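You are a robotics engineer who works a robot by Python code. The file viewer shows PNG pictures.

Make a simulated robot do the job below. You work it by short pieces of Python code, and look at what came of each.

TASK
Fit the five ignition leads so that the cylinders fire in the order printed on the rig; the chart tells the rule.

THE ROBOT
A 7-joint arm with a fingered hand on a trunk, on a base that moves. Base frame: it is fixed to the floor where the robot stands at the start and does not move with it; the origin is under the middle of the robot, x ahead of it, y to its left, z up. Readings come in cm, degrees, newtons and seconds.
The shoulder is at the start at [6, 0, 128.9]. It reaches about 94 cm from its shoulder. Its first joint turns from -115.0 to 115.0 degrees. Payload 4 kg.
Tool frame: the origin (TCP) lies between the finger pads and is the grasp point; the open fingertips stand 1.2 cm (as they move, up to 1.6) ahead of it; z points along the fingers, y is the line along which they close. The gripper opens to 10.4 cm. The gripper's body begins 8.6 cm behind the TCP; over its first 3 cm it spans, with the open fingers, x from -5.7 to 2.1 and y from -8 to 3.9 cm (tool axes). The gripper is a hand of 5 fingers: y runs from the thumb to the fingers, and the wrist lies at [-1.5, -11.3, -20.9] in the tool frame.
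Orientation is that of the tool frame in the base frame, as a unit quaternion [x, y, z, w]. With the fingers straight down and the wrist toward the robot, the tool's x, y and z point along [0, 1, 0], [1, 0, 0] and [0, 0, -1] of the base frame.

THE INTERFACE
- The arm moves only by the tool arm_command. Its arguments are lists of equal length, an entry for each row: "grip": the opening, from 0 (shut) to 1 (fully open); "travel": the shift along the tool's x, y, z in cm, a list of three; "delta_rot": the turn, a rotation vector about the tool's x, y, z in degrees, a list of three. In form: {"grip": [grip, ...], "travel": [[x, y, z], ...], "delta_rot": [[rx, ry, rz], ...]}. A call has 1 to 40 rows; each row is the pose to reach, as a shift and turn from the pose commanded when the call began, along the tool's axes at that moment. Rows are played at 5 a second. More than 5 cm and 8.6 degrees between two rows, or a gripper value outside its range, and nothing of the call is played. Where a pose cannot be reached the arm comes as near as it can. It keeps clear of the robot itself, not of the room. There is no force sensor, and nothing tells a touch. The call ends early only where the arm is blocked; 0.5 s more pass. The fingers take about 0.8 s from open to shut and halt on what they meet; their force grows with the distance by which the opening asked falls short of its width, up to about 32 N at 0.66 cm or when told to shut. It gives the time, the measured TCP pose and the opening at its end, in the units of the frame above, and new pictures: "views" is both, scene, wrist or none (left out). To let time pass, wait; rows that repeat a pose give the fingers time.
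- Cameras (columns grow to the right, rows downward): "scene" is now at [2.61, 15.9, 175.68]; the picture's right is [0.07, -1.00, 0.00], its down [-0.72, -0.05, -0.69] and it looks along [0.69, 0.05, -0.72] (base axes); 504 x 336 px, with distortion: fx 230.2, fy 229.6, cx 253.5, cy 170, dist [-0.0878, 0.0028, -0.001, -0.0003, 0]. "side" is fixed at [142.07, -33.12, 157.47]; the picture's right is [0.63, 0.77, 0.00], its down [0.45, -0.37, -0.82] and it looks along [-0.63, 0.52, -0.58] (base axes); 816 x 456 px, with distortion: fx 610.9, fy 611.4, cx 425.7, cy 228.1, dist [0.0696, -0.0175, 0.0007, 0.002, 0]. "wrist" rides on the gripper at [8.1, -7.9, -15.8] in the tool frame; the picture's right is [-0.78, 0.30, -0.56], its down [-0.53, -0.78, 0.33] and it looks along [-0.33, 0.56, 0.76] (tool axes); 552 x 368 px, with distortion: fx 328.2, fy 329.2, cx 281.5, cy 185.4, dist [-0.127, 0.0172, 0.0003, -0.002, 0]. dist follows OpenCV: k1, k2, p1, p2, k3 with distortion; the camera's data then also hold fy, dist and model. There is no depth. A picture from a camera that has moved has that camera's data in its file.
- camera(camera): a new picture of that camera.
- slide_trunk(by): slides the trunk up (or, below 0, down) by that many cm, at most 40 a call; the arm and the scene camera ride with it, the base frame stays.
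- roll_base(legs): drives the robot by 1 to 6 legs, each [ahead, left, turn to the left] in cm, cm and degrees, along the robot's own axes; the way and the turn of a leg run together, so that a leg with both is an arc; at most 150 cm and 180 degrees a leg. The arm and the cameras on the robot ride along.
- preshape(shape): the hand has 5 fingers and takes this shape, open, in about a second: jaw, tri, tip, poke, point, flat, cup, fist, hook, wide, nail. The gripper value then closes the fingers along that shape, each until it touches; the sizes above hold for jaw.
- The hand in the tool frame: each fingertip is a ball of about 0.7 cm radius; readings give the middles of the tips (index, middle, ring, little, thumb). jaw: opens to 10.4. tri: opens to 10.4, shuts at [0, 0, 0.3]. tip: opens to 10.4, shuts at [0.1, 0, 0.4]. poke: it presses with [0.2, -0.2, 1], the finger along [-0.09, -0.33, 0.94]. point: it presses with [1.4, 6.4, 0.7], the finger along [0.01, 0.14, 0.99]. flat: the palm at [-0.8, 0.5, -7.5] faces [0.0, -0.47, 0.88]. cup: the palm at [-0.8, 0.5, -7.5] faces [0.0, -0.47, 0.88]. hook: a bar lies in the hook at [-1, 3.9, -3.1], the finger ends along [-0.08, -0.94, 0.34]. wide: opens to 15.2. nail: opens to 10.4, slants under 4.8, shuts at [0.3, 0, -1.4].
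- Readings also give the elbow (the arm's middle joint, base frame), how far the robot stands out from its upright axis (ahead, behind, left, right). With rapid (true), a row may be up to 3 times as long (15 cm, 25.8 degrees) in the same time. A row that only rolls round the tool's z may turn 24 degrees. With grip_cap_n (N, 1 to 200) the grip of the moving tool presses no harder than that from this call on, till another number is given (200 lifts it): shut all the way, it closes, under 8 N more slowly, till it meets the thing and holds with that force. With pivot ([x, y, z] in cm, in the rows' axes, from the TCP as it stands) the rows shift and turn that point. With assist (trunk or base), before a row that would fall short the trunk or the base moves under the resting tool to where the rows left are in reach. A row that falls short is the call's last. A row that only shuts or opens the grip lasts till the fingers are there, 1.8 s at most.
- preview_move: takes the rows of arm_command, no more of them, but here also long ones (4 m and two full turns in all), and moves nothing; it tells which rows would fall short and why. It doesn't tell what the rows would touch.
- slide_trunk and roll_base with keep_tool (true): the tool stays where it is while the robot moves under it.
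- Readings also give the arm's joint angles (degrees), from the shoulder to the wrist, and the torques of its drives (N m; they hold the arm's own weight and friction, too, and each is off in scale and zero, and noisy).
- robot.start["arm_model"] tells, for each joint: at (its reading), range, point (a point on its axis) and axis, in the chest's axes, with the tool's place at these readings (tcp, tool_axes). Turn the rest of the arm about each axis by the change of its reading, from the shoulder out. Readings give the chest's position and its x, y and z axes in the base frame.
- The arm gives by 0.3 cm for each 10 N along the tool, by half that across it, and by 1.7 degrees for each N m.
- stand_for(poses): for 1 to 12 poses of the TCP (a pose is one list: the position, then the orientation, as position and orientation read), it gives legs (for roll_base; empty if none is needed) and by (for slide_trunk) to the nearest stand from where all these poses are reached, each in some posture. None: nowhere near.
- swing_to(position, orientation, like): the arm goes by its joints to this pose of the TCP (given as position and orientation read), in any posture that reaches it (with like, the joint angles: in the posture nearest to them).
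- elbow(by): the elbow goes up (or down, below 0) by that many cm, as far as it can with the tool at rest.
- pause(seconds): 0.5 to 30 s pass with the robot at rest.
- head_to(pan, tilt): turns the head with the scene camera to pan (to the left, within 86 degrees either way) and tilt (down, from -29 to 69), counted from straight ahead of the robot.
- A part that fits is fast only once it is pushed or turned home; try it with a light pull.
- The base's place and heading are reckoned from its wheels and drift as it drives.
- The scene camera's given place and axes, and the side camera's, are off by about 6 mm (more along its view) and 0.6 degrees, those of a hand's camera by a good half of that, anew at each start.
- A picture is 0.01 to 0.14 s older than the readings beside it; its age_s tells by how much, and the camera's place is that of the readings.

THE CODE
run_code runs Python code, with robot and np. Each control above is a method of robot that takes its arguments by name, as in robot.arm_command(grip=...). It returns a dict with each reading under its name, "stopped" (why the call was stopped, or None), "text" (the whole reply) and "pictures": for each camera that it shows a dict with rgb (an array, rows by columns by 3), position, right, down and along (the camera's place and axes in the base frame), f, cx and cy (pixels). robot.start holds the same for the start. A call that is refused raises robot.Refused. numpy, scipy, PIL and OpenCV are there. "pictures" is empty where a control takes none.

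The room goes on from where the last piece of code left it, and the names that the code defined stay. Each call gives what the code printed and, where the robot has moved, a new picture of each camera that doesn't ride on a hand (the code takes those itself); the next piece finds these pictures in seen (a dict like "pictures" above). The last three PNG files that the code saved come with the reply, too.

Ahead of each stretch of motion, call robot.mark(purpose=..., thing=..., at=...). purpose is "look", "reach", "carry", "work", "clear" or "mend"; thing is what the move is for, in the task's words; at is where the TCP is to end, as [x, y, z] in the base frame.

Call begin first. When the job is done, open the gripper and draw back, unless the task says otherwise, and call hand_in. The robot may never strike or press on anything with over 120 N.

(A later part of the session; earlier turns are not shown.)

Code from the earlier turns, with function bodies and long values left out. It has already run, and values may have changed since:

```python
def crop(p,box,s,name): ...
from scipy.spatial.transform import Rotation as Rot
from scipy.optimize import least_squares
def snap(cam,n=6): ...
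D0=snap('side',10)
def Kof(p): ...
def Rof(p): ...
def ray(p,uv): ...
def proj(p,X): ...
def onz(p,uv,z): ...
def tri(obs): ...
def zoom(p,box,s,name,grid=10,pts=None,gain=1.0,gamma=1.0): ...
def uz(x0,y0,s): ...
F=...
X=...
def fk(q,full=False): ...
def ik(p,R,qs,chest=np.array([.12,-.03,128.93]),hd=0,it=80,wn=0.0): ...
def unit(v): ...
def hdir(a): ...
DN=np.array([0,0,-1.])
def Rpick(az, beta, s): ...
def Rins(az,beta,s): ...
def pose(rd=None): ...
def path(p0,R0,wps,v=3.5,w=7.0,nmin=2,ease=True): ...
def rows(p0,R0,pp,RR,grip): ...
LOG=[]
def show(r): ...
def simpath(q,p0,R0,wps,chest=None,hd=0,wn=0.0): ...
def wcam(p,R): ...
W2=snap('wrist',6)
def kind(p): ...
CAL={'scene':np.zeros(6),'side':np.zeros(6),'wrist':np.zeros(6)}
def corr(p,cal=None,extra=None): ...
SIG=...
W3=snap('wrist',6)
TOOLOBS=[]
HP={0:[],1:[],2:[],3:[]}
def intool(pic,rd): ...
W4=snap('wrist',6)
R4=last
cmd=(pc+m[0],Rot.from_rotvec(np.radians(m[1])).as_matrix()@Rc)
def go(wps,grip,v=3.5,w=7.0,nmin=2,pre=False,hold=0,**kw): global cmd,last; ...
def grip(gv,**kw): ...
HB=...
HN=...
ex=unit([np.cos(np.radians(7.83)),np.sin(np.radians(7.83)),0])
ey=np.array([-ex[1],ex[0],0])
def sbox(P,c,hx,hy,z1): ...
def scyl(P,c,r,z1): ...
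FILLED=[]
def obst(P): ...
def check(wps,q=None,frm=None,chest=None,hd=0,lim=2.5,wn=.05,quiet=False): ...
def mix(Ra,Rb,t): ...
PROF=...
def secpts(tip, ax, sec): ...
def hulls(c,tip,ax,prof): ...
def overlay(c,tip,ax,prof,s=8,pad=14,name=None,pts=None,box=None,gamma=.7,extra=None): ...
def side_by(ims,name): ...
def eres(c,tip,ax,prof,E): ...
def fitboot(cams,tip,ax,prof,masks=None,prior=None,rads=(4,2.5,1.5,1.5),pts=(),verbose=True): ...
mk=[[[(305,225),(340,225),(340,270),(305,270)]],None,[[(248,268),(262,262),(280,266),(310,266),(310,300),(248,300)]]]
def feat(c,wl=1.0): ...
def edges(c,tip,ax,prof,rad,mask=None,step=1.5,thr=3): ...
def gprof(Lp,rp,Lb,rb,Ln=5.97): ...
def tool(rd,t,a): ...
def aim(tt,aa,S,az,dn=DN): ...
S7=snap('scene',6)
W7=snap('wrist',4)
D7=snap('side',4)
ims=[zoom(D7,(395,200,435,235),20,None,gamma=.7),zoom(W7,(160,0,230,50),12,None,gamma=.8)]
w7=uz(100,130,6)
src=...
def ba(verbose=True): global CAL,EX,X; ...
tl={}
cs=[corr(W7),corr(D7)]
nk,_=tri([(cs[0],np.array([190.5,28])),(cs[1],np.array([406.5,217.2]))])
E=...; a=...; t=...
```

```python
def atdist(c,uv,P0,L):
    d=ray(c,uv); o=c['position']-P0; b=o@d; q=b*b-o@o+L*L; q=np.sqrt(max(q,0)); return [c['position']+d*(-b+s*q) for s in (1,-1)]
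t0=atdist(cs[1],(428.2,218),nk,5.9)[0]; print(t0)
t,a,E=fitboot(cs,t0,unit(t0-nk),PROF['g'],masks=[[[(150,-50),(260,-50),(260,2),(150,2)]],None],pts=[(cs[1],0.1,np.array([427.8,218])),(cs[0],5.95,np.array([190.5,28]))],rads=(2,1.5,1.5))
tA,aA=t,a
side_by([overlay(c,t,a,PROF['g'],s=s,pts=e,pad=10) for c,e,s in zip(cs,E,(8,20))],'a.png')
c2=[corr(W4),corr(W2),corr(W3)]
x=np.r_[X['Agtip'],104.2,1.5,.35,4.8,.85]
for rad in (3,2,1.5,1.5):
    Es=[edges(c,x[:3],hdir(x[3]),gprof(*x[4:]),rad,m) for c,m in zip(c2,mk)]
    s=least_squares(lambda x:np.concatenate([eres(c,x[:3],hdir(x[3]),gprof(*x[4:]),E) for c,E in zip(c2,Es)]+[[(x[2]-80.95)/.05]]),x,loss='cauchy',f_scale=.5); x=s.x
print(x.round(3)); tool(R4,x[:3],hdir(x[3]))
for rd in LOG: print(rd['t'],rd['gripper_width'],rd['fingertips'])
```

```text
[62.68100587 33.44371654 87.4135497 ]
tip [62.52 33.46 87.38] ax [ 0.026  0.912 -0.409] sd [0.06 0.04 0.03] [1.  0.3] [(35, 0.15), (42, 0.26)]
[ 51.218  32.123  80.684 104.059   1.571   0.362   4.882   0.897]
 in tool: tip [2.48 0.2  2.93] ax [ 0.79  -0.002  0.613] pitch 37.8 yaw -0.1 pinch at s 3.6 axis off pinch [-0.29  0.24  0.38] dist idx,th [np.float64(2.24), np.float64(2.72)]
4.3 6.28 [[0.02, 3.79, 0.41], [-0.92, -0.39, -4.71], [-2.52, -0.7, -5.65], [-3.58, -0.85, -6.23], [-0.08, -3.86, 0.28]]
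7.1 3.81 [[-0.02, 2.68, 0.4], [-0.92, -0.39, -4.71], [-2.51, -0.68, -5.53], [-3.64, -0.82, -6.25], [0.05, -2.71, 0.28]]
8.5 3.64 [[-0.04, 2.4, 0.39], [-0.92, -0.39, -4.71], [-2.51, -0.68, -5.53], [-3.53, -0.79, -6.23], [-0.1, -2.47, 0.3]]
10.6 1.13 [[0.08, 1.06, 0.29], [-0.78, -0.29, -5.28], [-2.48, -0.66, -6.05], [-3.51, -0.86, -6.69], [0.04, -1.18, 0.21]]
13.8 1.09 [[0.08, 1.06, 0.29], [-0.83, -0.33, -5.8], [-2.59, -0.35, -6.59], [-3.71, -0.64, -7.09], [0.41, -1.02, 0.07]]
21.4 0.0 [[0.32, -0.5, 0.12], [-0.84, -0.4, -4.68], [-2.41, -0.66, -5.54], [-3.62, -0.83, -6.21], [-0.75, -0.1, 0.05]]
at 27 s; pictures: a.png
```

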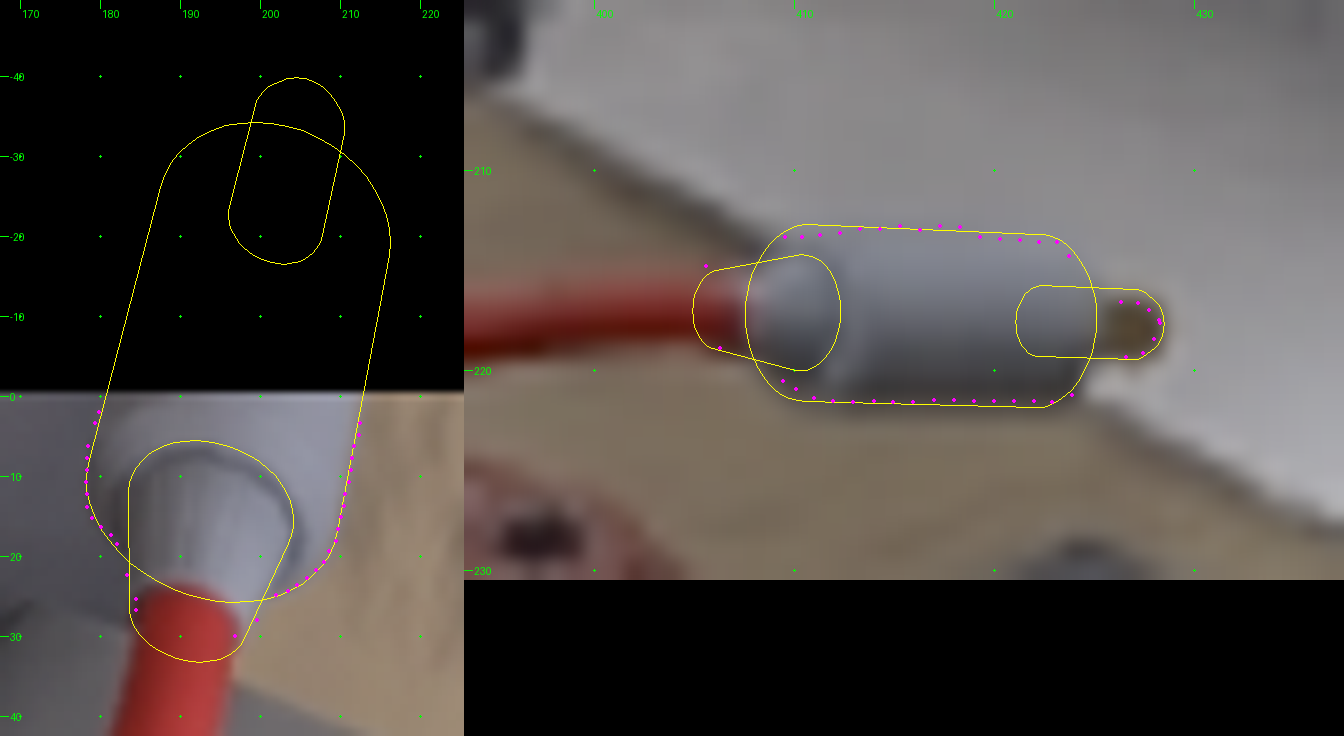

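```python
robot.mark(purpose='mend',thing='grey boot of the first red lead, which slipped from the pinch',at=(tA-3.2*aA).tolist())
r=robot.preshape(shape='tri'); last=r; show(r); print(r['fingertips'], r['position'], r['orientation'])
c=corr(D0)
wc=(X['w1']+X['w4'])/2
for nm,uv,z in [('cover',(467,219.5),92.4),('cover',(517,243),92.2),('cover',(367,367),92.0),('cover',(315.5,318),92.2),('blk',(369,410),81.1),('blk',(313,373),81.1),('blk',(519,290),81.1)]:
    P_=onz(c,np.array(uv,float),z)-wc; print(nm,round(P_@ex,1),round(P_@ey,1))
print('cap r',np.linalg.norm(X['tC']-c['position'])*31.5/611,'coil r',np.linalg.norm(X['coil']-c['position'])*17.5/611)
for z in (91,91.3,91.6): print(z,proj(c,np.r_[X['t3'][:2],z]),proj(c,np.r_[X['coil'][:2],z+.5]))
W8=snap('wrist',2); D8=snap('side',2)
zoom(D8,(300,130,440,270),7,'a.png',gamma=.7)
zoom(W8,(0,0,552,368),2,'b.png',grid=50,gamma=.7)
```

```text
t 28.1 pos [67.96, 21.31, 99.3] w 9.48 stopped None 
 q [-53.7, 79.6, -44.7, 93.9, -4.2, -51.2, -31.1] tq [0.76, -14.78, -5.21, -1.01, 0.48, -0.61, 0.0] 
 tips [0.82, 5.59, 0.42] [0.03, -5.67, 0.2] elbow [25.99, 27.46, 135.39] chest [0.26, 0.26, 128.96]
[[0.82, 5.59, 0.42], [-1.09, 5.06, 0.41], [-2.41, -0.66, -5.54], [-3.62, -0.83, -6.21], [0.03, -5.67, 0.2]] [67.96, 21.31, 99.3] [0.059, 0.835, -0.103, 0.538]
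cover -5.4 17.8
cover 5.8 18.3
cover 7.4 -19.9
cover -5.6 -18.7
blk 6.2 -19.2
blk -5.8 -20.4
blk 6.8 19.2
cap r 5.780944805092509 coil r 2.954266525699243
91 [377.69596025 251.59285638] [310.41407124 282.42563836]
91.3 [377.62225595 250.2647983 ] [310.2232411  281.04429075]
91.6 [377.54830263 248.9326324 ] [310.03170763 279.65838923]
at 28 s; pictures: scene, side, a.png, b.png
```

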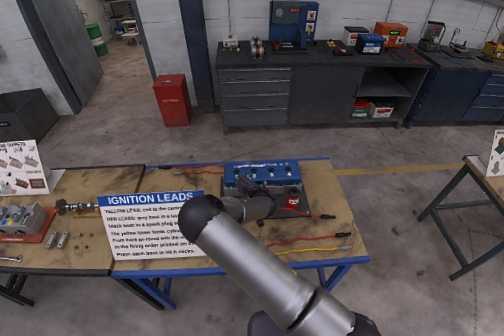

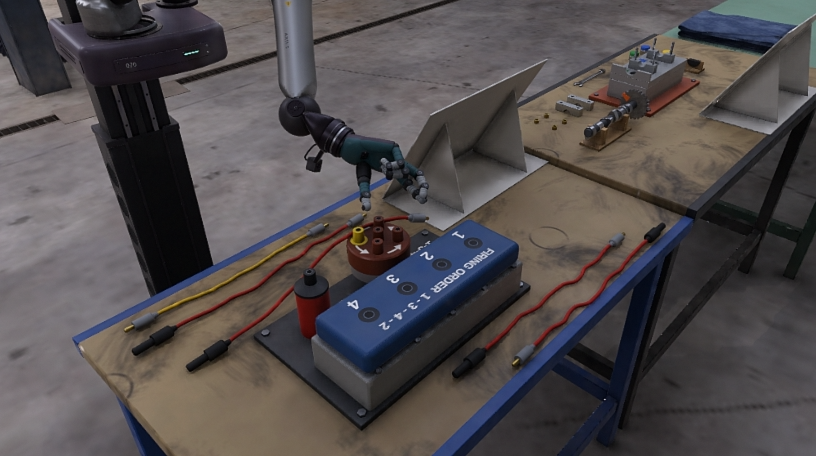

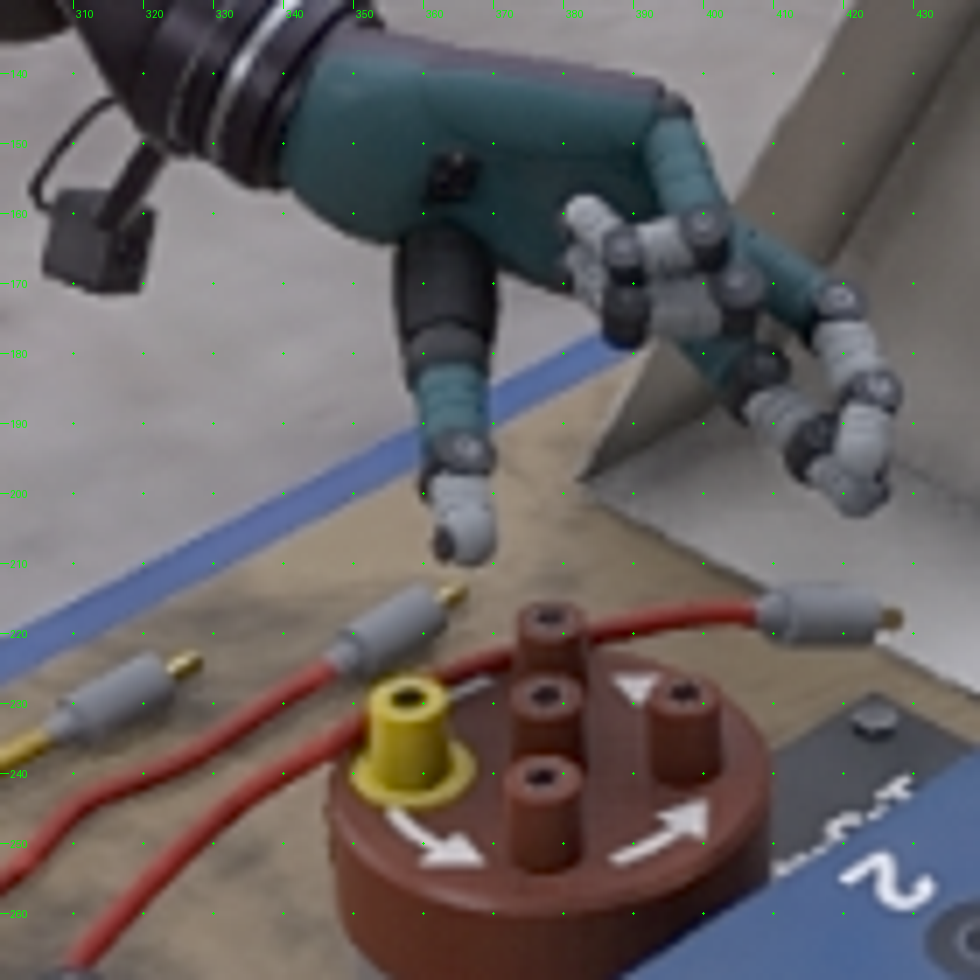

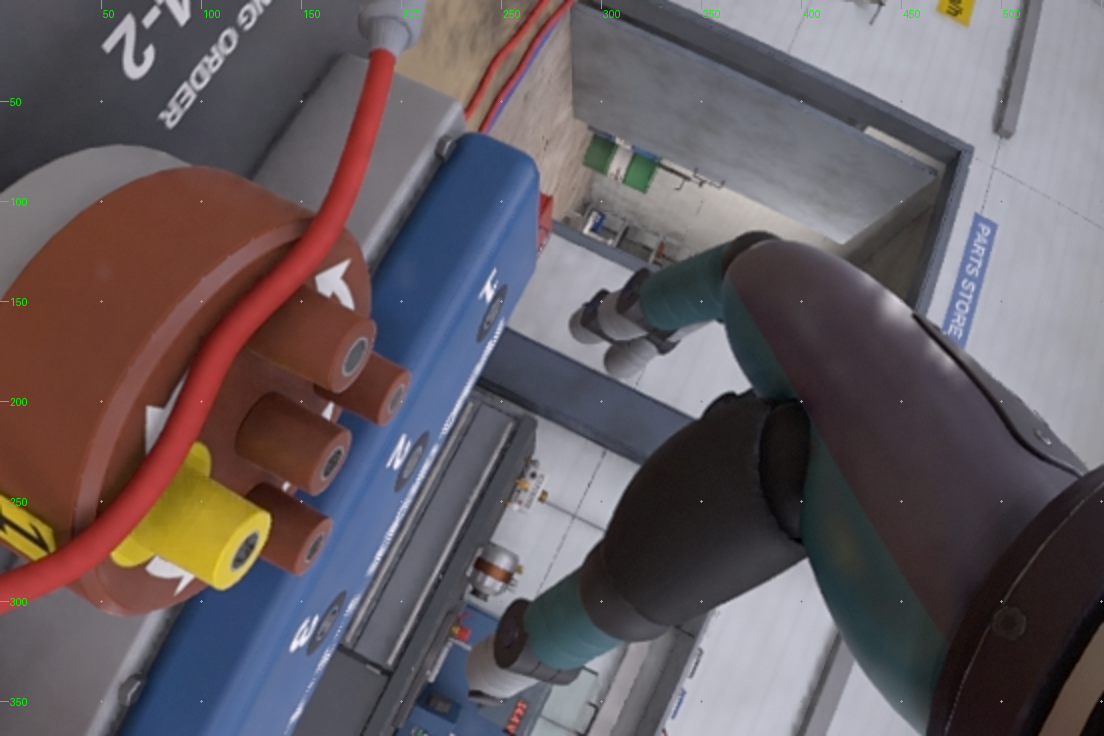

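```python
HB=np.vstack([HB,[[-1.1,1.6,.4,.7],[-1.1,2.8,-1.2,.85]]]); HN+=['mtip','mdip2']; HB[0,0]=.8; HB[2,0]=.9; HB[3,0]=1.0; HB[8]=[-1.2,3.8,-3.4,.95]; HB[11]=[-1.1,3.2,-2.2,.85]
def obst(P):
    wc=(X['w1']+X['w4'])/2
    o={'table':sbox(P,np.array([69,27,0]),32.5,55,80.0),'block':sbox(P,wc,6.4,19.3,X['w1'][2]),'cap':scyl(P,X['tC'],5.75,91.1),'coil':scyl(P,X['coil'],2.9,91.6),
       'coilT':scyl(P,X['coil'],.95,X['coil'][2]+(5 if 'coil' in FILLED else 0)),'plate':sbox(P,np.array([75,16.2,0]),14,22,81.2)}
    u=(P-np.array([42,36.5,0]))@ex; v=(P-np.array([42,36.5,0]))@ey
    d=np.c_[np.maximum(-u,u-19),np.maximum(-v,v-42),np.maximum(P[:,2]-106.8,(P[:,2]-80.2)*.49-u*.87)]
    o['chart']=np.linalg.norm(np.maximum(d,0),axis=1)+np.minimum(d.max(1),0)
    for k in ('tY','t2','t3','t4','tC'): o[k]=scyl(P,X[k],.95,X[k][2]+(5 if k in FILLED else 0))
    for k in ('w1','w2','w3','w4'):
        if k in FILLED: o[k]=scyl(P,X[k],1,X[k][2]+5.5)
    return o
PC=np.array([-.05,0,.31])
def gframe(tip,a,beta,s,roll=0,sg=1):
    # roll>0: thumb side down
    a=unit(a); y=unit(np.cross(a,[0,0,1.]))*sg; n=np.cross(a,y)*sg   # n: across the boot, downward
    b=np.radians(beta); z=np.sin(b)*a+np.cos(b)*n; x=sg*(np.cos(b)*a-np.sin(b)*n)
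    R=np.c_[x,np.cross(z,x),z]; R=Rot.from_rotvec(-sg*np.radians(roll)*a).as_matrix()@R
    return np.array(tip)-s*a-R@PC,R
G=gframe(tA,aA,35,3.3,roll=10); print(G[0],G[1].round(2))
PG=(G[0]+G[1]@np.array([1.0,0,-3.5]),G[1])
wps=[(np.array([64,26,100.5]),mix(cmd[1],G[1],.45)),(PG[0]+[0,0,2.5],mix(cmd[1],G[1],.92)),PG]
q=check(wps,lim=4); check([G],q=q,frm=PG,lim=4)
```

```text
[62.38683084 30.4415354  89.04119647] [[-0.07  0.99  0.15]
 [ 0.98  0.04  0.19]
 [ 0.18  0.16 -0.97]]
17 rows q [-35.  68.  -6.  85.  29. -21.   3.] err 0.0 margin 56 elbow [ 33.  19. 142.] {}
2 rows q [-33.  74.  -4.  81.  28. -22.   4.] err 0.0 margin 69 elbow [ 34.  19. 139.] {'cap': (2.1, 'lpip', 1), 'chart': (3.1, 'cam', 1), 't2': (2.8, 'lpip', 1), 't4': (3.2, 'lpip', 1)}
at 28 s; pictures: none, as the robot has not moved
```

```python
go(wps,[1,.6,.4,.4],v=3,w=7)
W9=snap('wrist',3); D9=snap('side',3); R9=last; print(last['fingertips'])
cs=[corr(W9),corr(D9)]
side_by([overlay(c,tA,aA,PROF['g'],s=s,pad=pd) for c,s,pd in zip(cs,(6,14),(45,15))],'a.png')
```

```text
t 32.0 pos [61.67, 30.75, 92.66] w 4.06 stopped None 
 q [-38.5, 68.1, -10.5, 85.8, 25.3, -19.2, 11.4] tq [1.37, -15.93, -1.32, -3.33, -0.01, -0.65, 0.01] 
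 tips [0.87, 2.74, 0.38] [-0.04, -3.0, 0.35] elbow [31.48, 20.13, 141.86] chest [0.29, 0.26, 128.97]
 err [-0.13 -0.01  0.04] [-0.09  0.   -0.01]
[[0.87, 2.74, 0.38], [-0.83, 2.79, 0.42], [-2.47, -0.7, -5.69], [-3.47, -0.84, -6.1], [-0.04, -3.0, 0.35]]
at 32 s; pictures: scene, side, a.png
```

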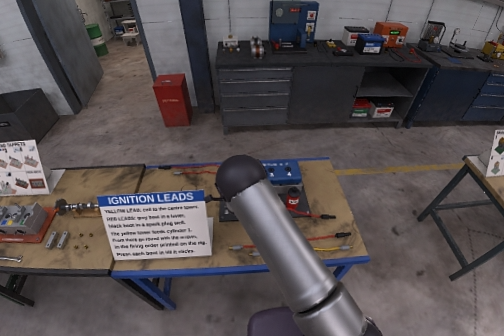

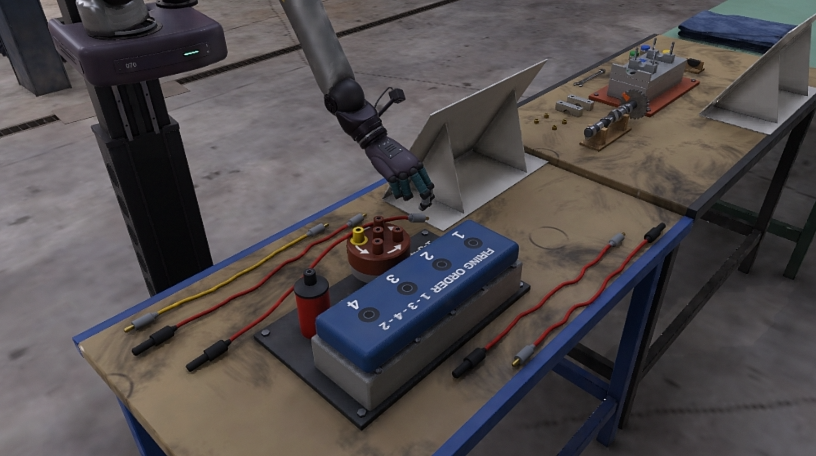

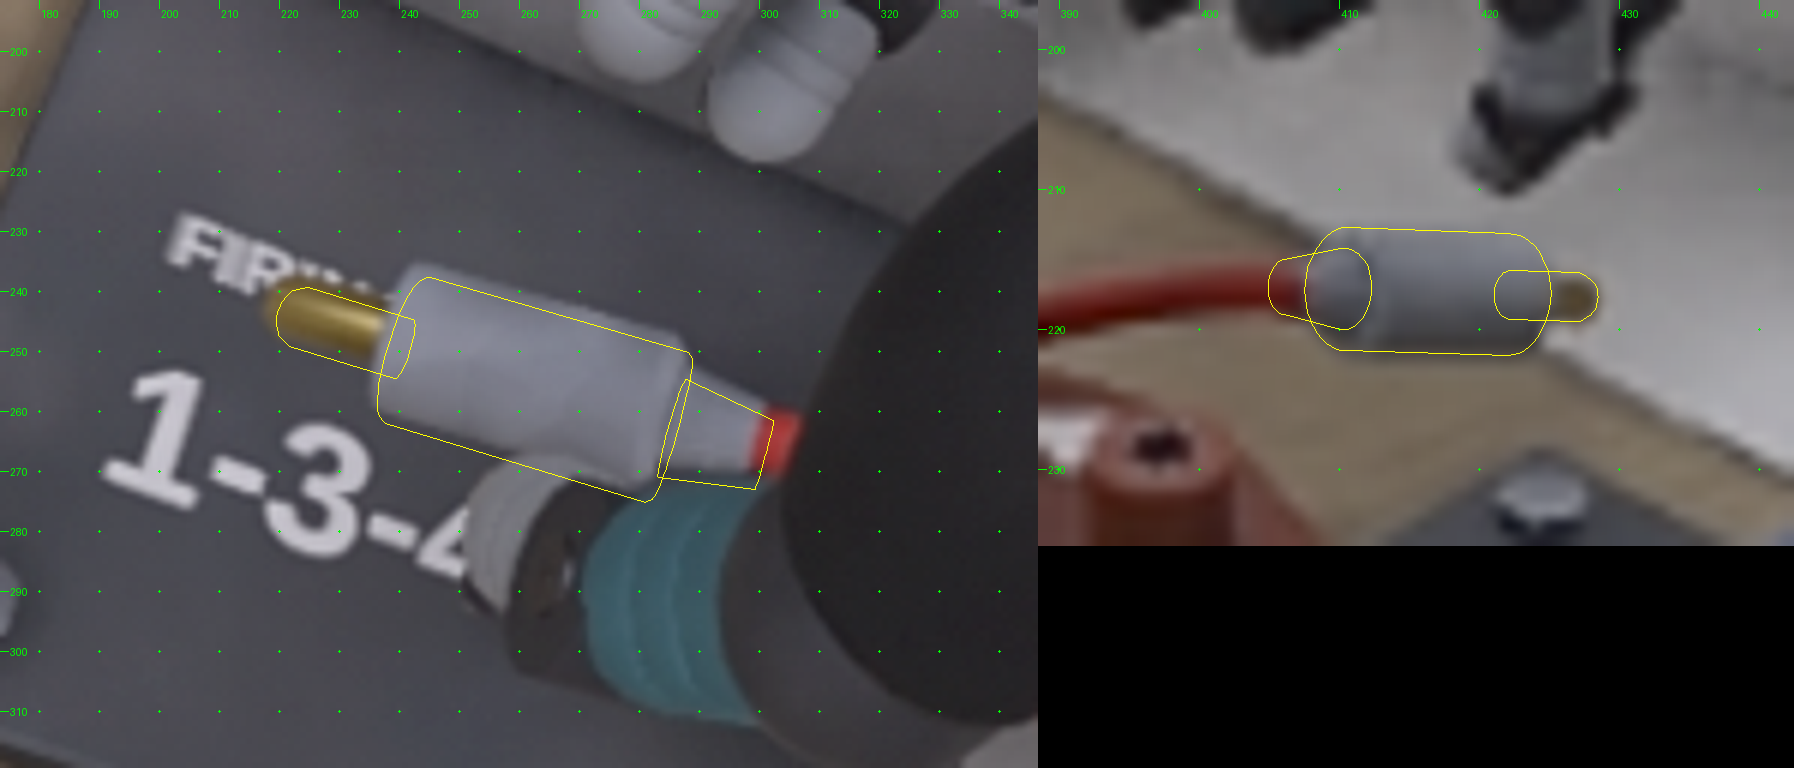

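```python
PROF['g']=gprof(1.55,.36,4.85,.88,5.85)
t,a,E=fitboot(cs,tA,aA,PROF['g'],masks=[[[(248,290),(255,268),(268,263),(285,271),(310,266),(310,320),(250,320)]],None],rads=(3,2,1.5))
tA,aA=t,a
G=gframe(tA,aA,35,3.3,roll=10); dp=(cmd[0]-pose()[0])*.6
G=(G[0]+dp+G[1]@np.array([-.04,0,.06]),G[1]); print(G[0])
go([G],.34,v=1.5)
W10=snap('wrist',2); D10=snap('side',2); R10=last
cs=[corr(W10),corr(D10)]
t,a,E=fitboot(cs[:1],tA,aA,PROF['g'],masks=[[[(305,225),(340,225),(340,270),(305,270)]]],rads=(3,2,1.5),prior=lambda t,a:np.r_[(t-tA)/.1,(a-aA)/.02])
tool(R10,t,a)
side_by([overlay(c,t,a,PROF['g'],s=s,pad=pd) for c,s,pd in zip(cs,(6,14),(45,15))],'a.png')
```

```text
tip [62.59 33.6  87.36] ax [ 0.006  0.909 -0.417] sd [0.04 0.02 0.06] [0.8 0.7] [(103, 0.16), (42, 0.3)]
[62.61536577 30.57011365 88.95172368]
t 33.5 pos [62.58, 30.5, 88.99] w 3.52 stopped None 
 q [-36.0, 73.9, -8.6, 81.0, 22.5, -21.0, 11.6] tq [1.46, -16.53, -0.78, -2.91, -0.12, -0.82, 0.01] 
 tips [0.77, 2.51, 0.37] [-0.04, -2.58, 0.3] elbow [33.02, 19.72, 138.4] chest [0.28, 0.25, 128.97]
 err [-0.04 -0.07  0.04] [ 0.2  -0.44 -0.16]
tip [62.57 33.63 87.31] ax [ 0.025  0.909 -0.416] sd [0.05 0.02 0.06] [0.7 0.6] [(114, 0.14)]
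 in tool: tip [ 2.77 -0.1   2.22] ax [0.816 0.012 0.578] pitch 35.3 yaw 0.7 pinch at s 3.05 axis off pinch [-0.08 -0.1   0.12] dist idx,th [np.float64(2.66), np.float64(2.44)]
at 34 s; pictures: scene, side, a.png
```

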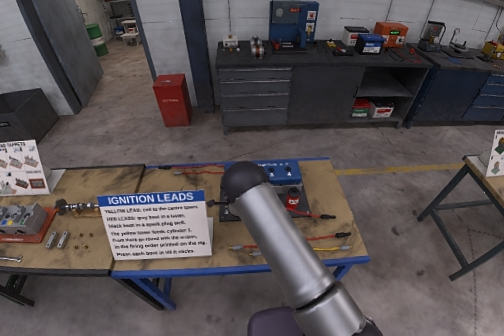

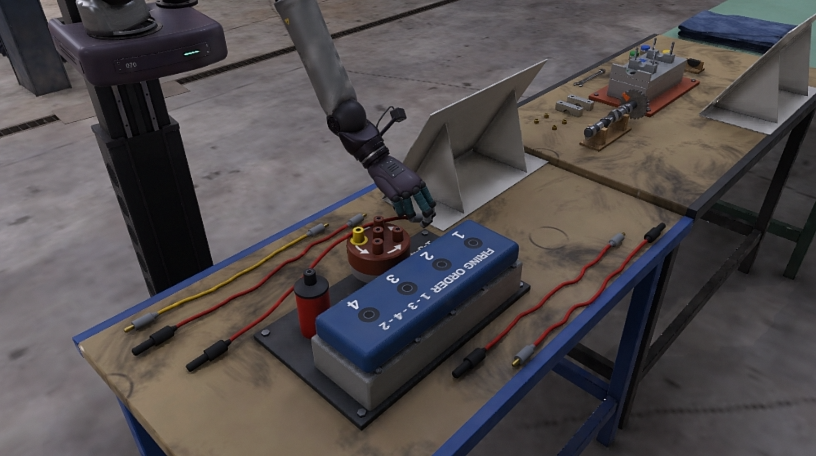

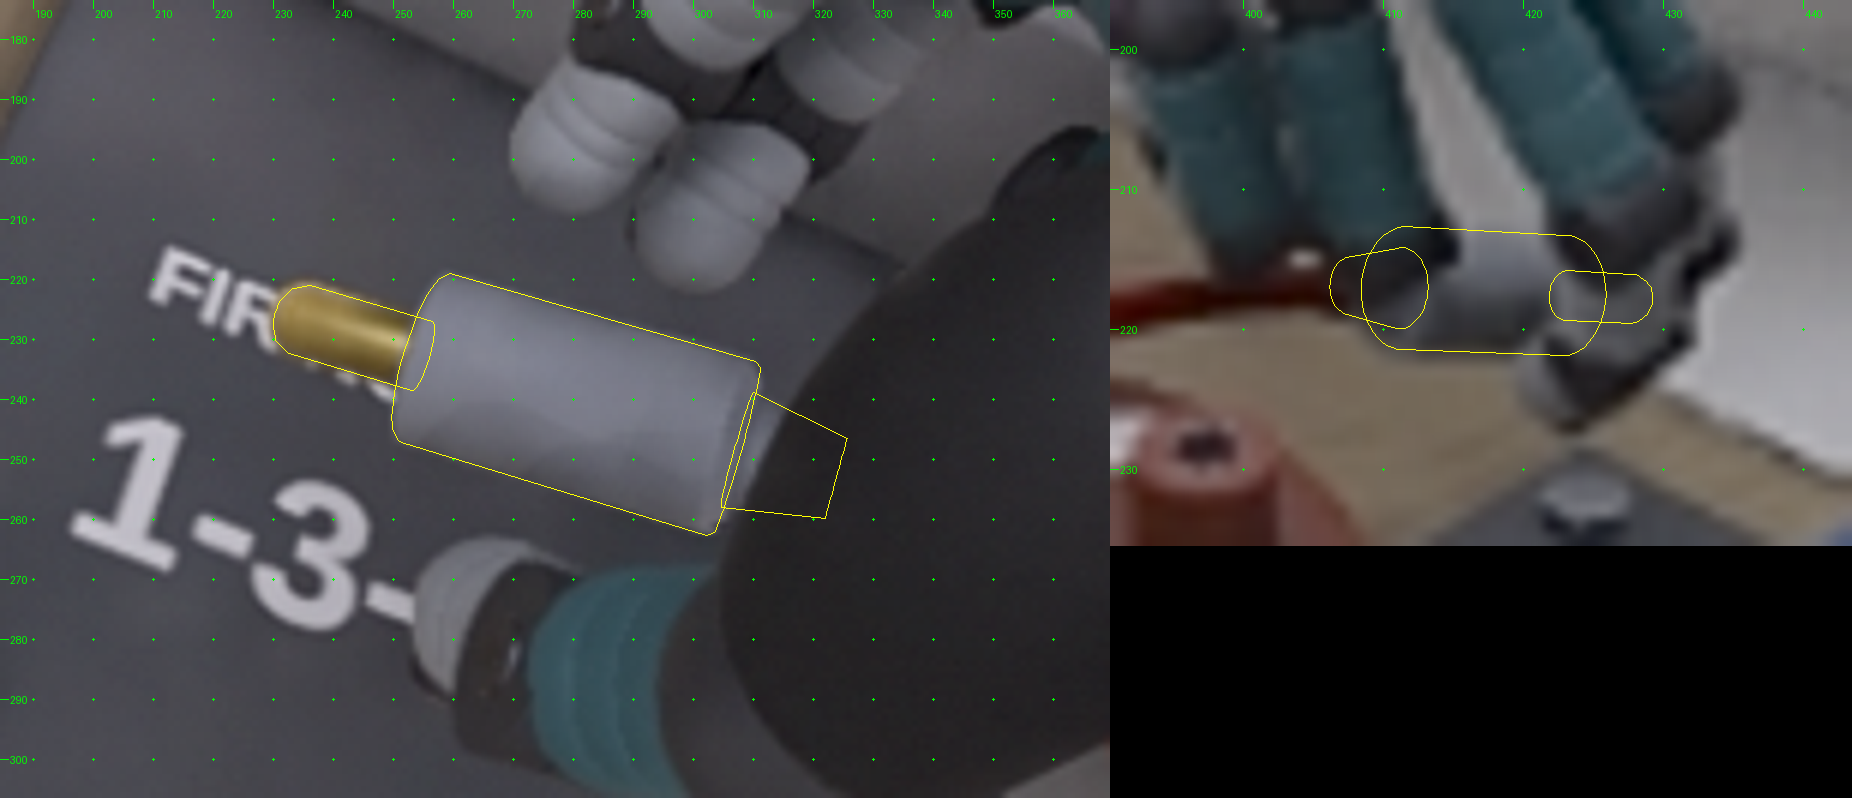

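```python
r=grip(0,grip_cap_n=12,views='wrist'); W11=r['pictures']['wrist']; R11=r; print(r['fingertips'])
W12=robot.camera(camera='wrist')['pictures']['wrist']
side_by([zoom(W,(210,170,350,300),6,None,gamma=.7) for W in (W11,W12)],'a.png')
```

```text
t 35.2 pos [62.57, 30.46, 88.99] w 1.29 stopped None 
 q [-36.0, 73.9, -8.6, 81.0, 22.4, -21.0, 11.7] tq [0.98, -16.45, -1.03, -3.49, -0.12, -0.76, 0.03] 
 tips [0.94, 1.46, 0.35] [0.02, -1.25, 0.32] elbow [33.29, 19.74, 138.56] chest [0.28, 0.25, 128.96]
 err [-0.05 -0.11  0.04] [ 0.2  -0.44 -0.16]
[[0.94, 1.46, 0.35], [-0.86, 1.43, 0.34], [-2.55, -0.72, -5.79], [-3.61, -0.84, -6.49], [0.02, -1.25, 0.32]]
at 35 s; pictures: scene, side, a.png
```

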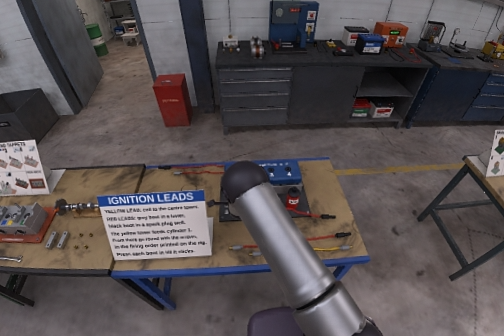

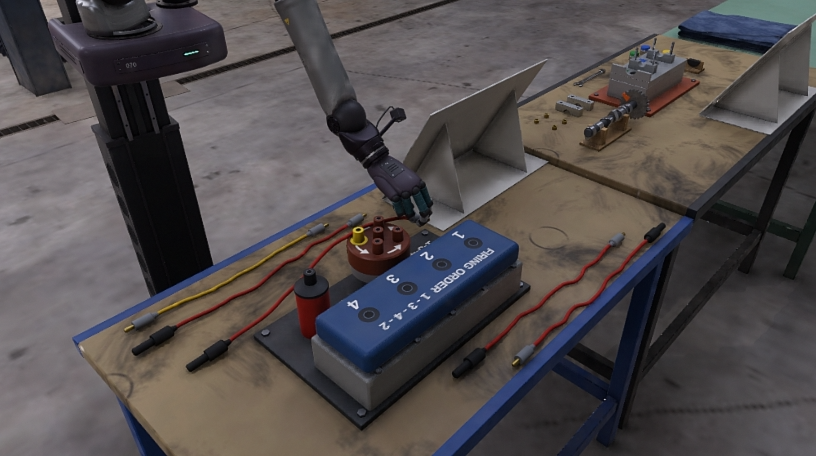

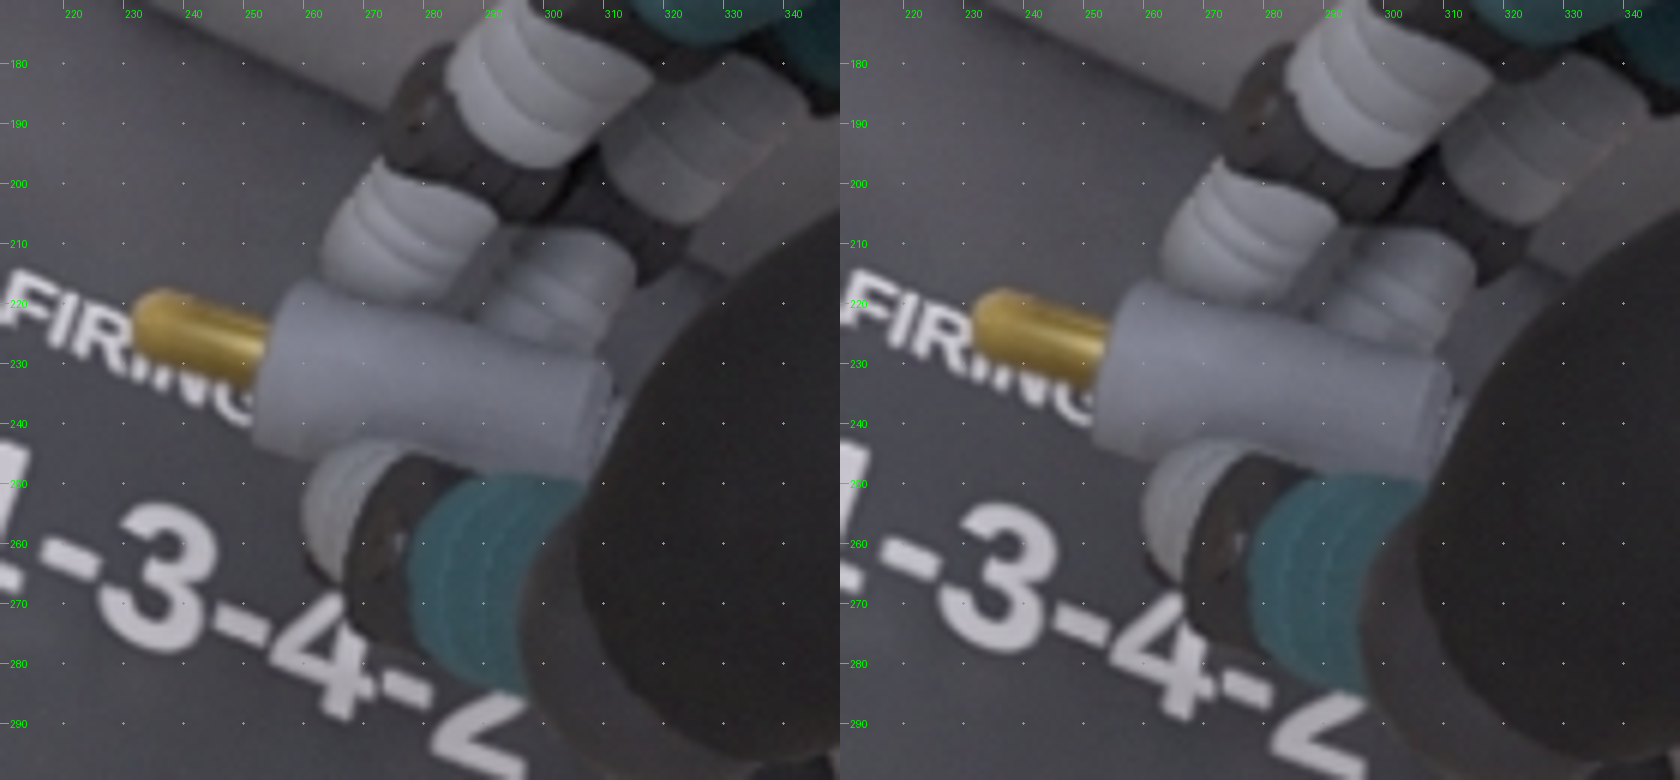

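```python
MW=[[(257,252),(262,243),(274,239),(290,243),(303,244),(312,228),(360,200),(360,320),(262,290)],[(260,212),(272,192),(330,190),(314,230),(290,226),(266,220)]]
def inhand(W,rd,tt,aa,cams=(),masks=(),rads=(4,2.5,1.5),prof='g',pr=(.15,.08),verbose=True):
    p,R=pose(rd); f=np.array(rd['fingertips']); m=(f[0]+f[1])/4+f[4]/2
    def prior(t,a):
        t_=R.T@(t-p);a_=R.T@a; s=(t_-m)@a_; off=t_-s*a_-m
        return np.r_[off[1]/.12,a_[1]/.06,(t_-tt)/(3*pr[0]),(a_-aa)/(3*pr[1])]
    cs=[corr(W)]+[corr(c) for c in cams]
    t,a,E=fitboot(cs,p+R@tt,R@aa,PROF[prof],masks=[MW]+list(masks or [None]*len(cams)),rads=rads,prior=prior,verbose=verbose)
    t_=R.T@(t-p);a_=R.T@a; s=(t_-m)@a_
    if verbose: print(' in tool: tip',t_.round(2),'pitch',np.degrees(np.arctan2(a_[2],a_[0])).round(1),'yaw',np.degrees(np.arcsin(a_[1])).round(1),'s',s.round(2),'off',(t_-s*a_-m).round(2))
    return t_,a_,t,a,cs,E
tt,aa,*_=inhand(W11,R11,np.array([2.75,.05,2.2]),unit([.82,0,.575]))
robot.mark(purpose='carry',thing='grey boot of the first red lead, to the tower for cylinder 4',at=(X['t4']+[0,0,2]).tolist())
H=aim(tt,aa,X['t4']+[0,0,1.8],-15)
wps=[(cmd[0]+[0,-.8,5],mix(cmd[1],H[1],.15)),(np.array([65,25,99.5]),mix(cmd[1],H[1],.65)),H]
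r=go(wps,0,v=2.5,w=6.5,views='wrist'); W13=r['pictures']['wrist']; R13=r; D13=robot.camera(camera='side')['pictures']['side']; print(r['fingertips'])
side_by([zoom(W13,(150,150,350,320),5,None,gamma=.7),zoom(D13,(350,165,430,250),10,None,gamma=.7)],'a.png')
```

```text
tip [62.82 33.63 87.34] ax [ 0.033  0.915 -0.401] sd [0.11 0.03 0.16] [1.4 1.2] [(54, 0.15)]
 in tool: tip [2.79 0.17 2.23] pitch 34.5 yaw 1.3 s 3.36 off [-0. -0.  0.]
t 39.1 pos [68.29, 21.13, 98.79] w 1.18 stopped None 
 q [-44.1, 71.8, -35.2, 91.8, -16.9, -45.7, -25.1] tq [1.19, -14.96, -3.89, -2.41, 0.36, -0.61, -0.02] 
 tips [0.81, 1.2, 0.27] [0.17, -1.16, 0.31] elbow [29.93, 23.24, 139.75] chest [0.28, 0.24, 128.98]
 err [-0.04 -0.01 -0.07] [0.11 0.15 0.18]
[[0.81, 1.2, 0.27], [-0.82, 1.36, 0.31], [-2.5, -0.32, -6.57], [-3.68, -0.65, -7.13], [0.17, -1.16, 0.31]]
at 39 s; pictures: scene, side, a.png
```

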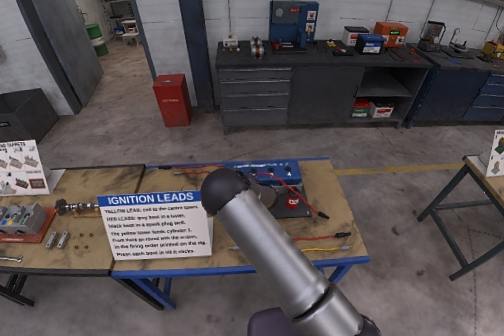

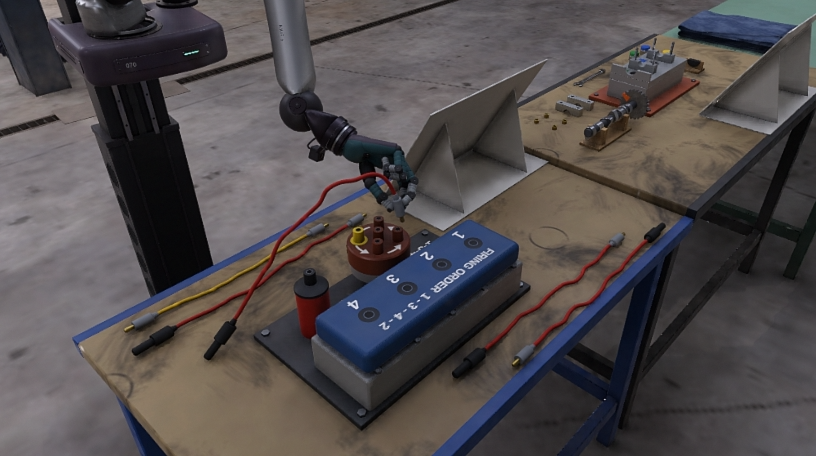

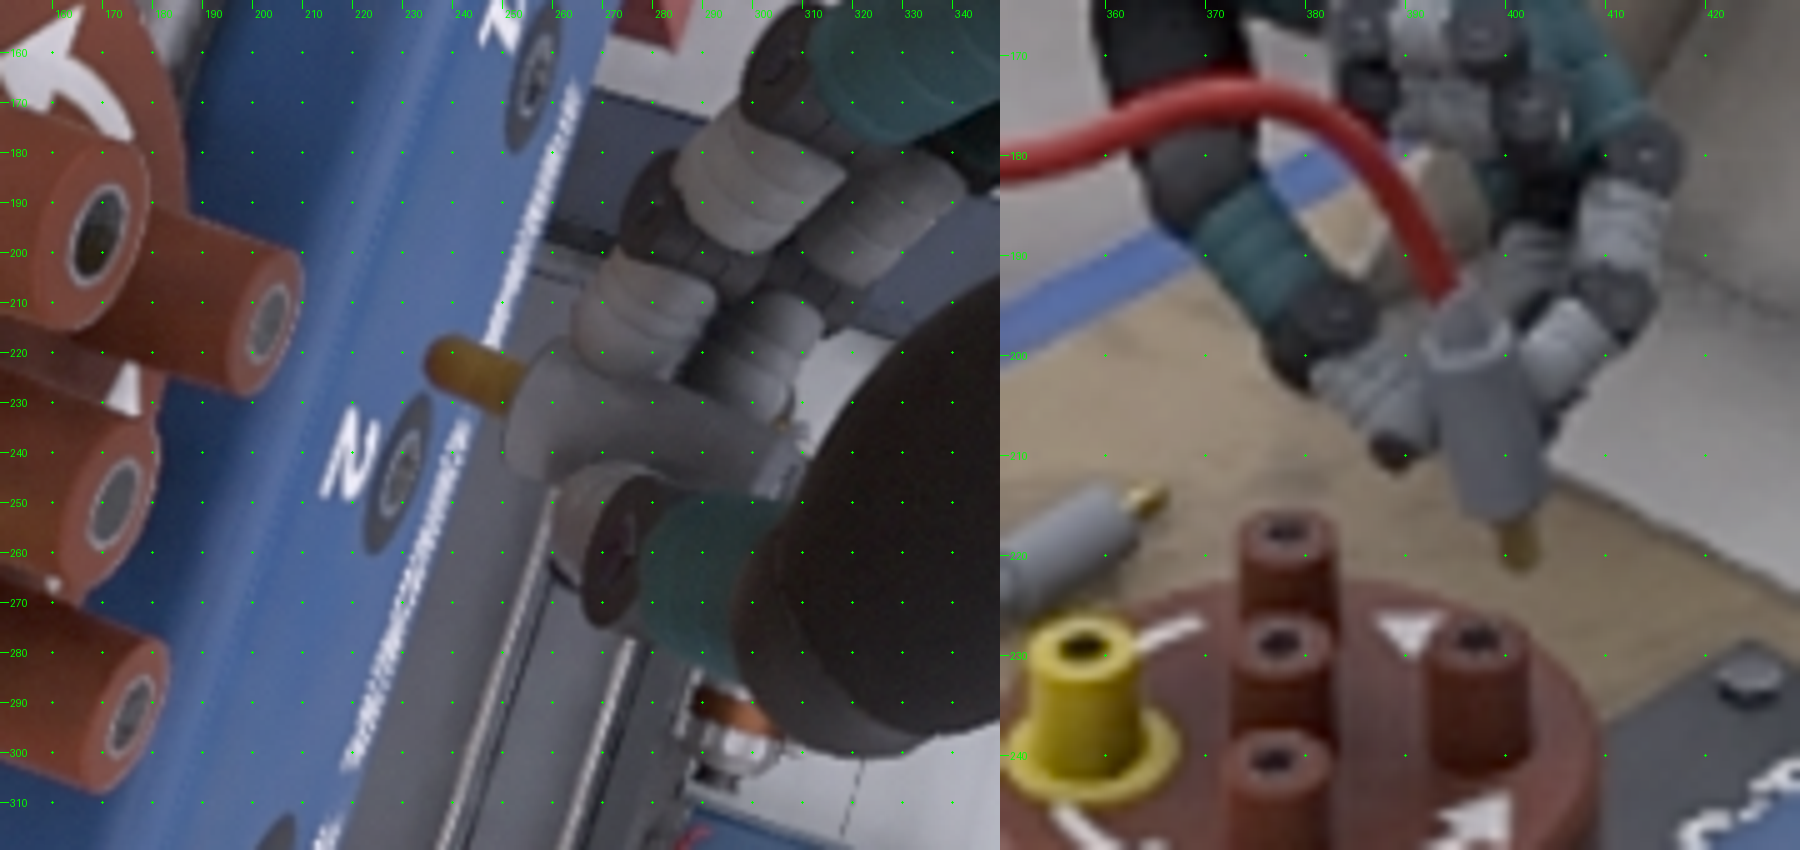

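```python
def refine(W,obs,sg=(.08,.15),verbose=True):
    # shift the picture's camera so that known points fall on their pixels
    c0=corr(W); names=list(obs); uv=np.array([obs[k] for k in names]); XX=np.array([X[k] for k in names]); s_=np.r_[[sg[0]]*3,[sg[1]]*3]
    s=least_squares(lambda e:np.r_[((proj(corr(W,None,e),XX)-uv)/.3).ravel(),e/s_],np.zeros(6))
    if verbose: print(kind(W),'before',(proj(c0,XX)-uv).round(1).tolist(),'e',s.x.round(2))
    return corr(W,None,s.x)
wz=uz(150,150,5); dz=uz(350,165,10)
cw=refine(W13,dict(t2=wz(100,232),t4=wz(270,322),tC=wz(114,502),t3=wz(131,716),w2=wz(398,474),w1=wz(532,75)))
cd=refine(D13,dict(t4=dz(478,639),tC=dz(279,644),t3=dz(275,760),t2=dz(287,533),tY=dz(81,647)),sg=(.02,.02))
def held(cw,cds,rd,tt,aa,masks=None,prof='g',pts=(),rads=(4,2.5,1.5),name='a.png',extra=None,mw=None,sig=(.5,.3)):
    p,R=pose(rd); f=np.array(rd['fingertips']); m=(f[0]+f[1])/4+f[4]/2
    def prior(t,a):
        t_=R.T@(t-p);a_=R.T@a; s=(t_-m)@a_; off=t_-s*a_-m
        return np.r_[off[1]/.2,a_[1]/.15,(t_-tt)/sig[0],(a_-aa)/sig[1]]
    cs=[cw]+list(cds)
    t,a,E=fitboot(cs,p+R@tt,R@aa,PROF[prof],masks=[mw or MW]+list(masks or [None]*len(cds)),rads=rads,prior=prior,pts=pts)
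    t_=R.T@(t-p);a_=R.T@a; s=(t_-m)@a_
    print(' in tool: tip',t_.round(2),'pitch',np.degrees(np.arctan2(a_[2],a_[0])).round(1),'yaw',np.degrees(np.arcsin(a_[1])).round(1),'s',s.round(2),'off',(t_-s*a_-m).round(2),'tilt',np.degrees(np.arccos(-a[2])).round(1))
    if name: side_by([overlay(c,t,a,PROF[prof],s=7 if kind(c)=='wrist' else 16,pts=e,pad=16 if kind(c)=='wrist' else 8,extra=extra) for c,e in zip(cs,E)],name)
    return t,a,t_,a_
pts=[(cw,.35,wz(456,364)),(cd,.35,dz(518,552)),(cd,5.8,dz(445,298))]
t,a,tt,aa=held(cw,[cd],R13,np.array([2.2,.15,2.8]),unit([.68,0,.73]),pts=pts,extra=X['t4'])
print(t-X['t4'])
```

```text
wrist before [[-1.4, -1.1], [-0.8, -1.0], [-0.7, -1.0], [-1.0, -0.9], [-0.2, -0.6], [0.3, -0.5]] e [-0.08 -0.05 -0.04 -0.02 -0.13 -0.06]
side before [[-0.0, 0.0], [0.2, -0.1], [0.1, -0.0], [-0.1, 0.0], [0.3, 0.1]] e [ 0.    0.    0.    0.   -0.01  0.  ]
tip [69.52 21.55 95.44] ax [ 0.119  0.132 -0.984] sd [0.04 0.01 0.01] [0.7 0.5] [(67, 0.33), (54, 0.31)]
 in tool: tip [2.12 0.78 2.79] pitch 39.5 yaw 10.3 s 3.24 off [-0.42  0.14  0.46] tilt 10.3
[0.90631202 0.38705984 1.95238136]
at 39 s; pictures: a.png
```

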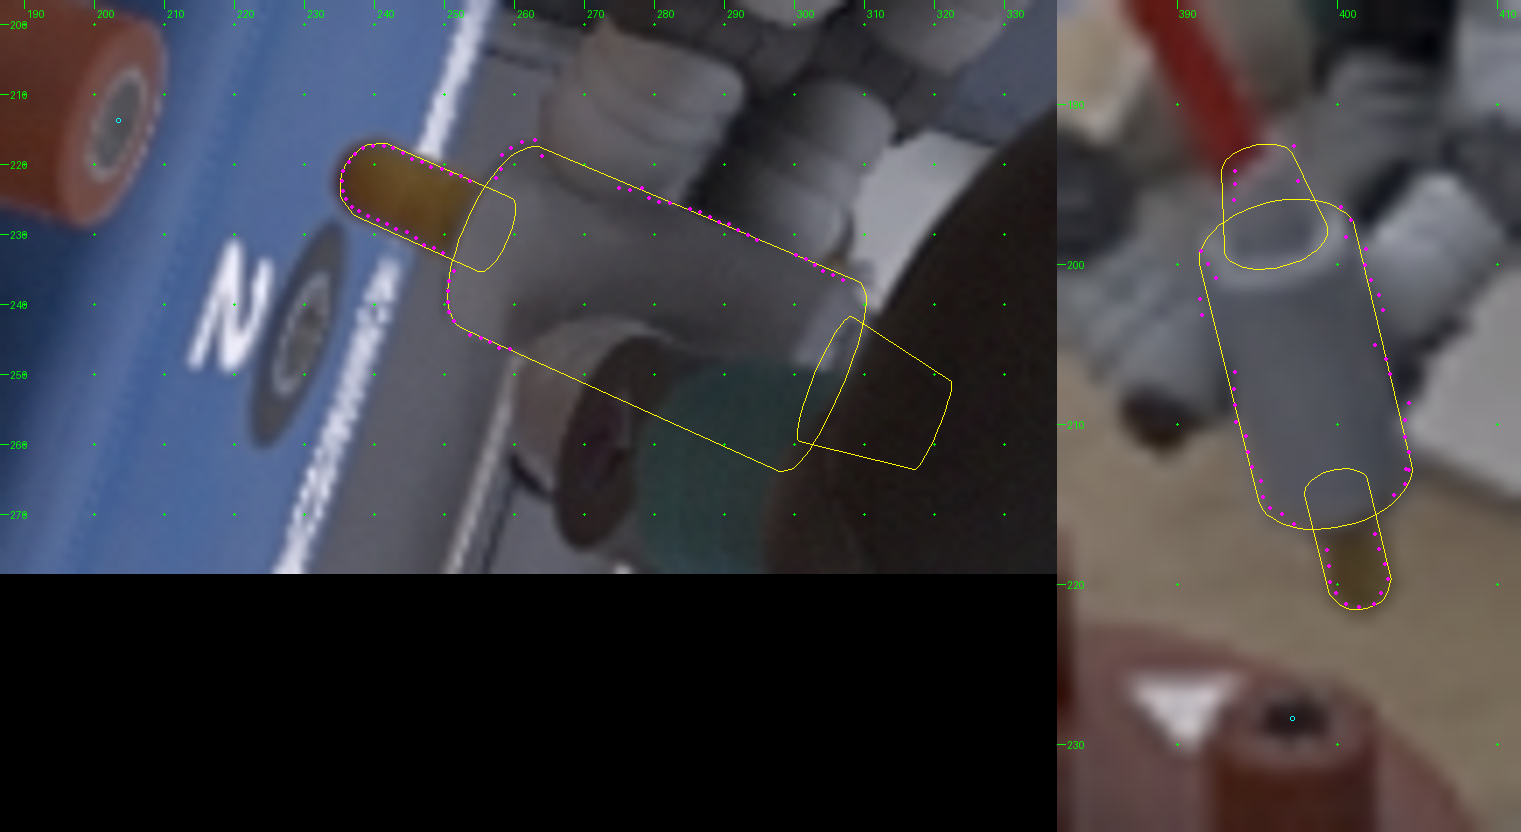

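```python
def fix(t,a,target,frac=1.0,dn=DN,yaw=0):
    w=np.cross(a,dn); ang=np.arctan2(np.linalg.norm(w),a@dn); Q=Rot.from_rotvec(unit(w)*ang*frac).as_matrix() if ang>1e-6 else np.eye(3)
    Q=Rot.from_euler('z',yaw,degrees=True).as_matrix()@Q
    return np.array(target)+Q@(cmd[0]-t),Q@cmd[1]
N=fix(t,a,X['t4']+[0,0,.45])
r=go([N],0,v=1,w=4,views='wrist'); W14=r['pictures']['wrist']; R14=r; D14=robot.camera(camera='side')['pictures']['side']; print(r['fingertips'])
side_by([zoom(W14,(150,150,350,320),5,None,gamma=.7),zoom(D14,(350,165,430,250),10,None,gamma=.7)],'a.png')
```

```text
t 43.6 pos [67.87, 21.3, 97.54] w 0.85 stopped None 
 q [-43.9, 70.0, -33.8, 88.8, -27.1, -33.5, -21.3] tq [0.27, -15.95, -3.34, -2.79, 0.27, -0.39, 0.08] 
 tips [0.79, 0.82, 0.33] [0.3, -0.87, 0.17] elbow [29.84, 22.79, 140.6] chest [0.29, 0.24, 128.98]
 err [0.02 0.08 0.04] [ 0.06 -0.27  0.31]
[[0.79, 0.82, 0.33], [-0.91, 1.36, 0.4], [-2.5, -0.32, -6.57], [-3.75, -0.56, -6.99], [0.3, -0.87, 0.17]]
at 44 s; pictures: scene, side, a.png
```

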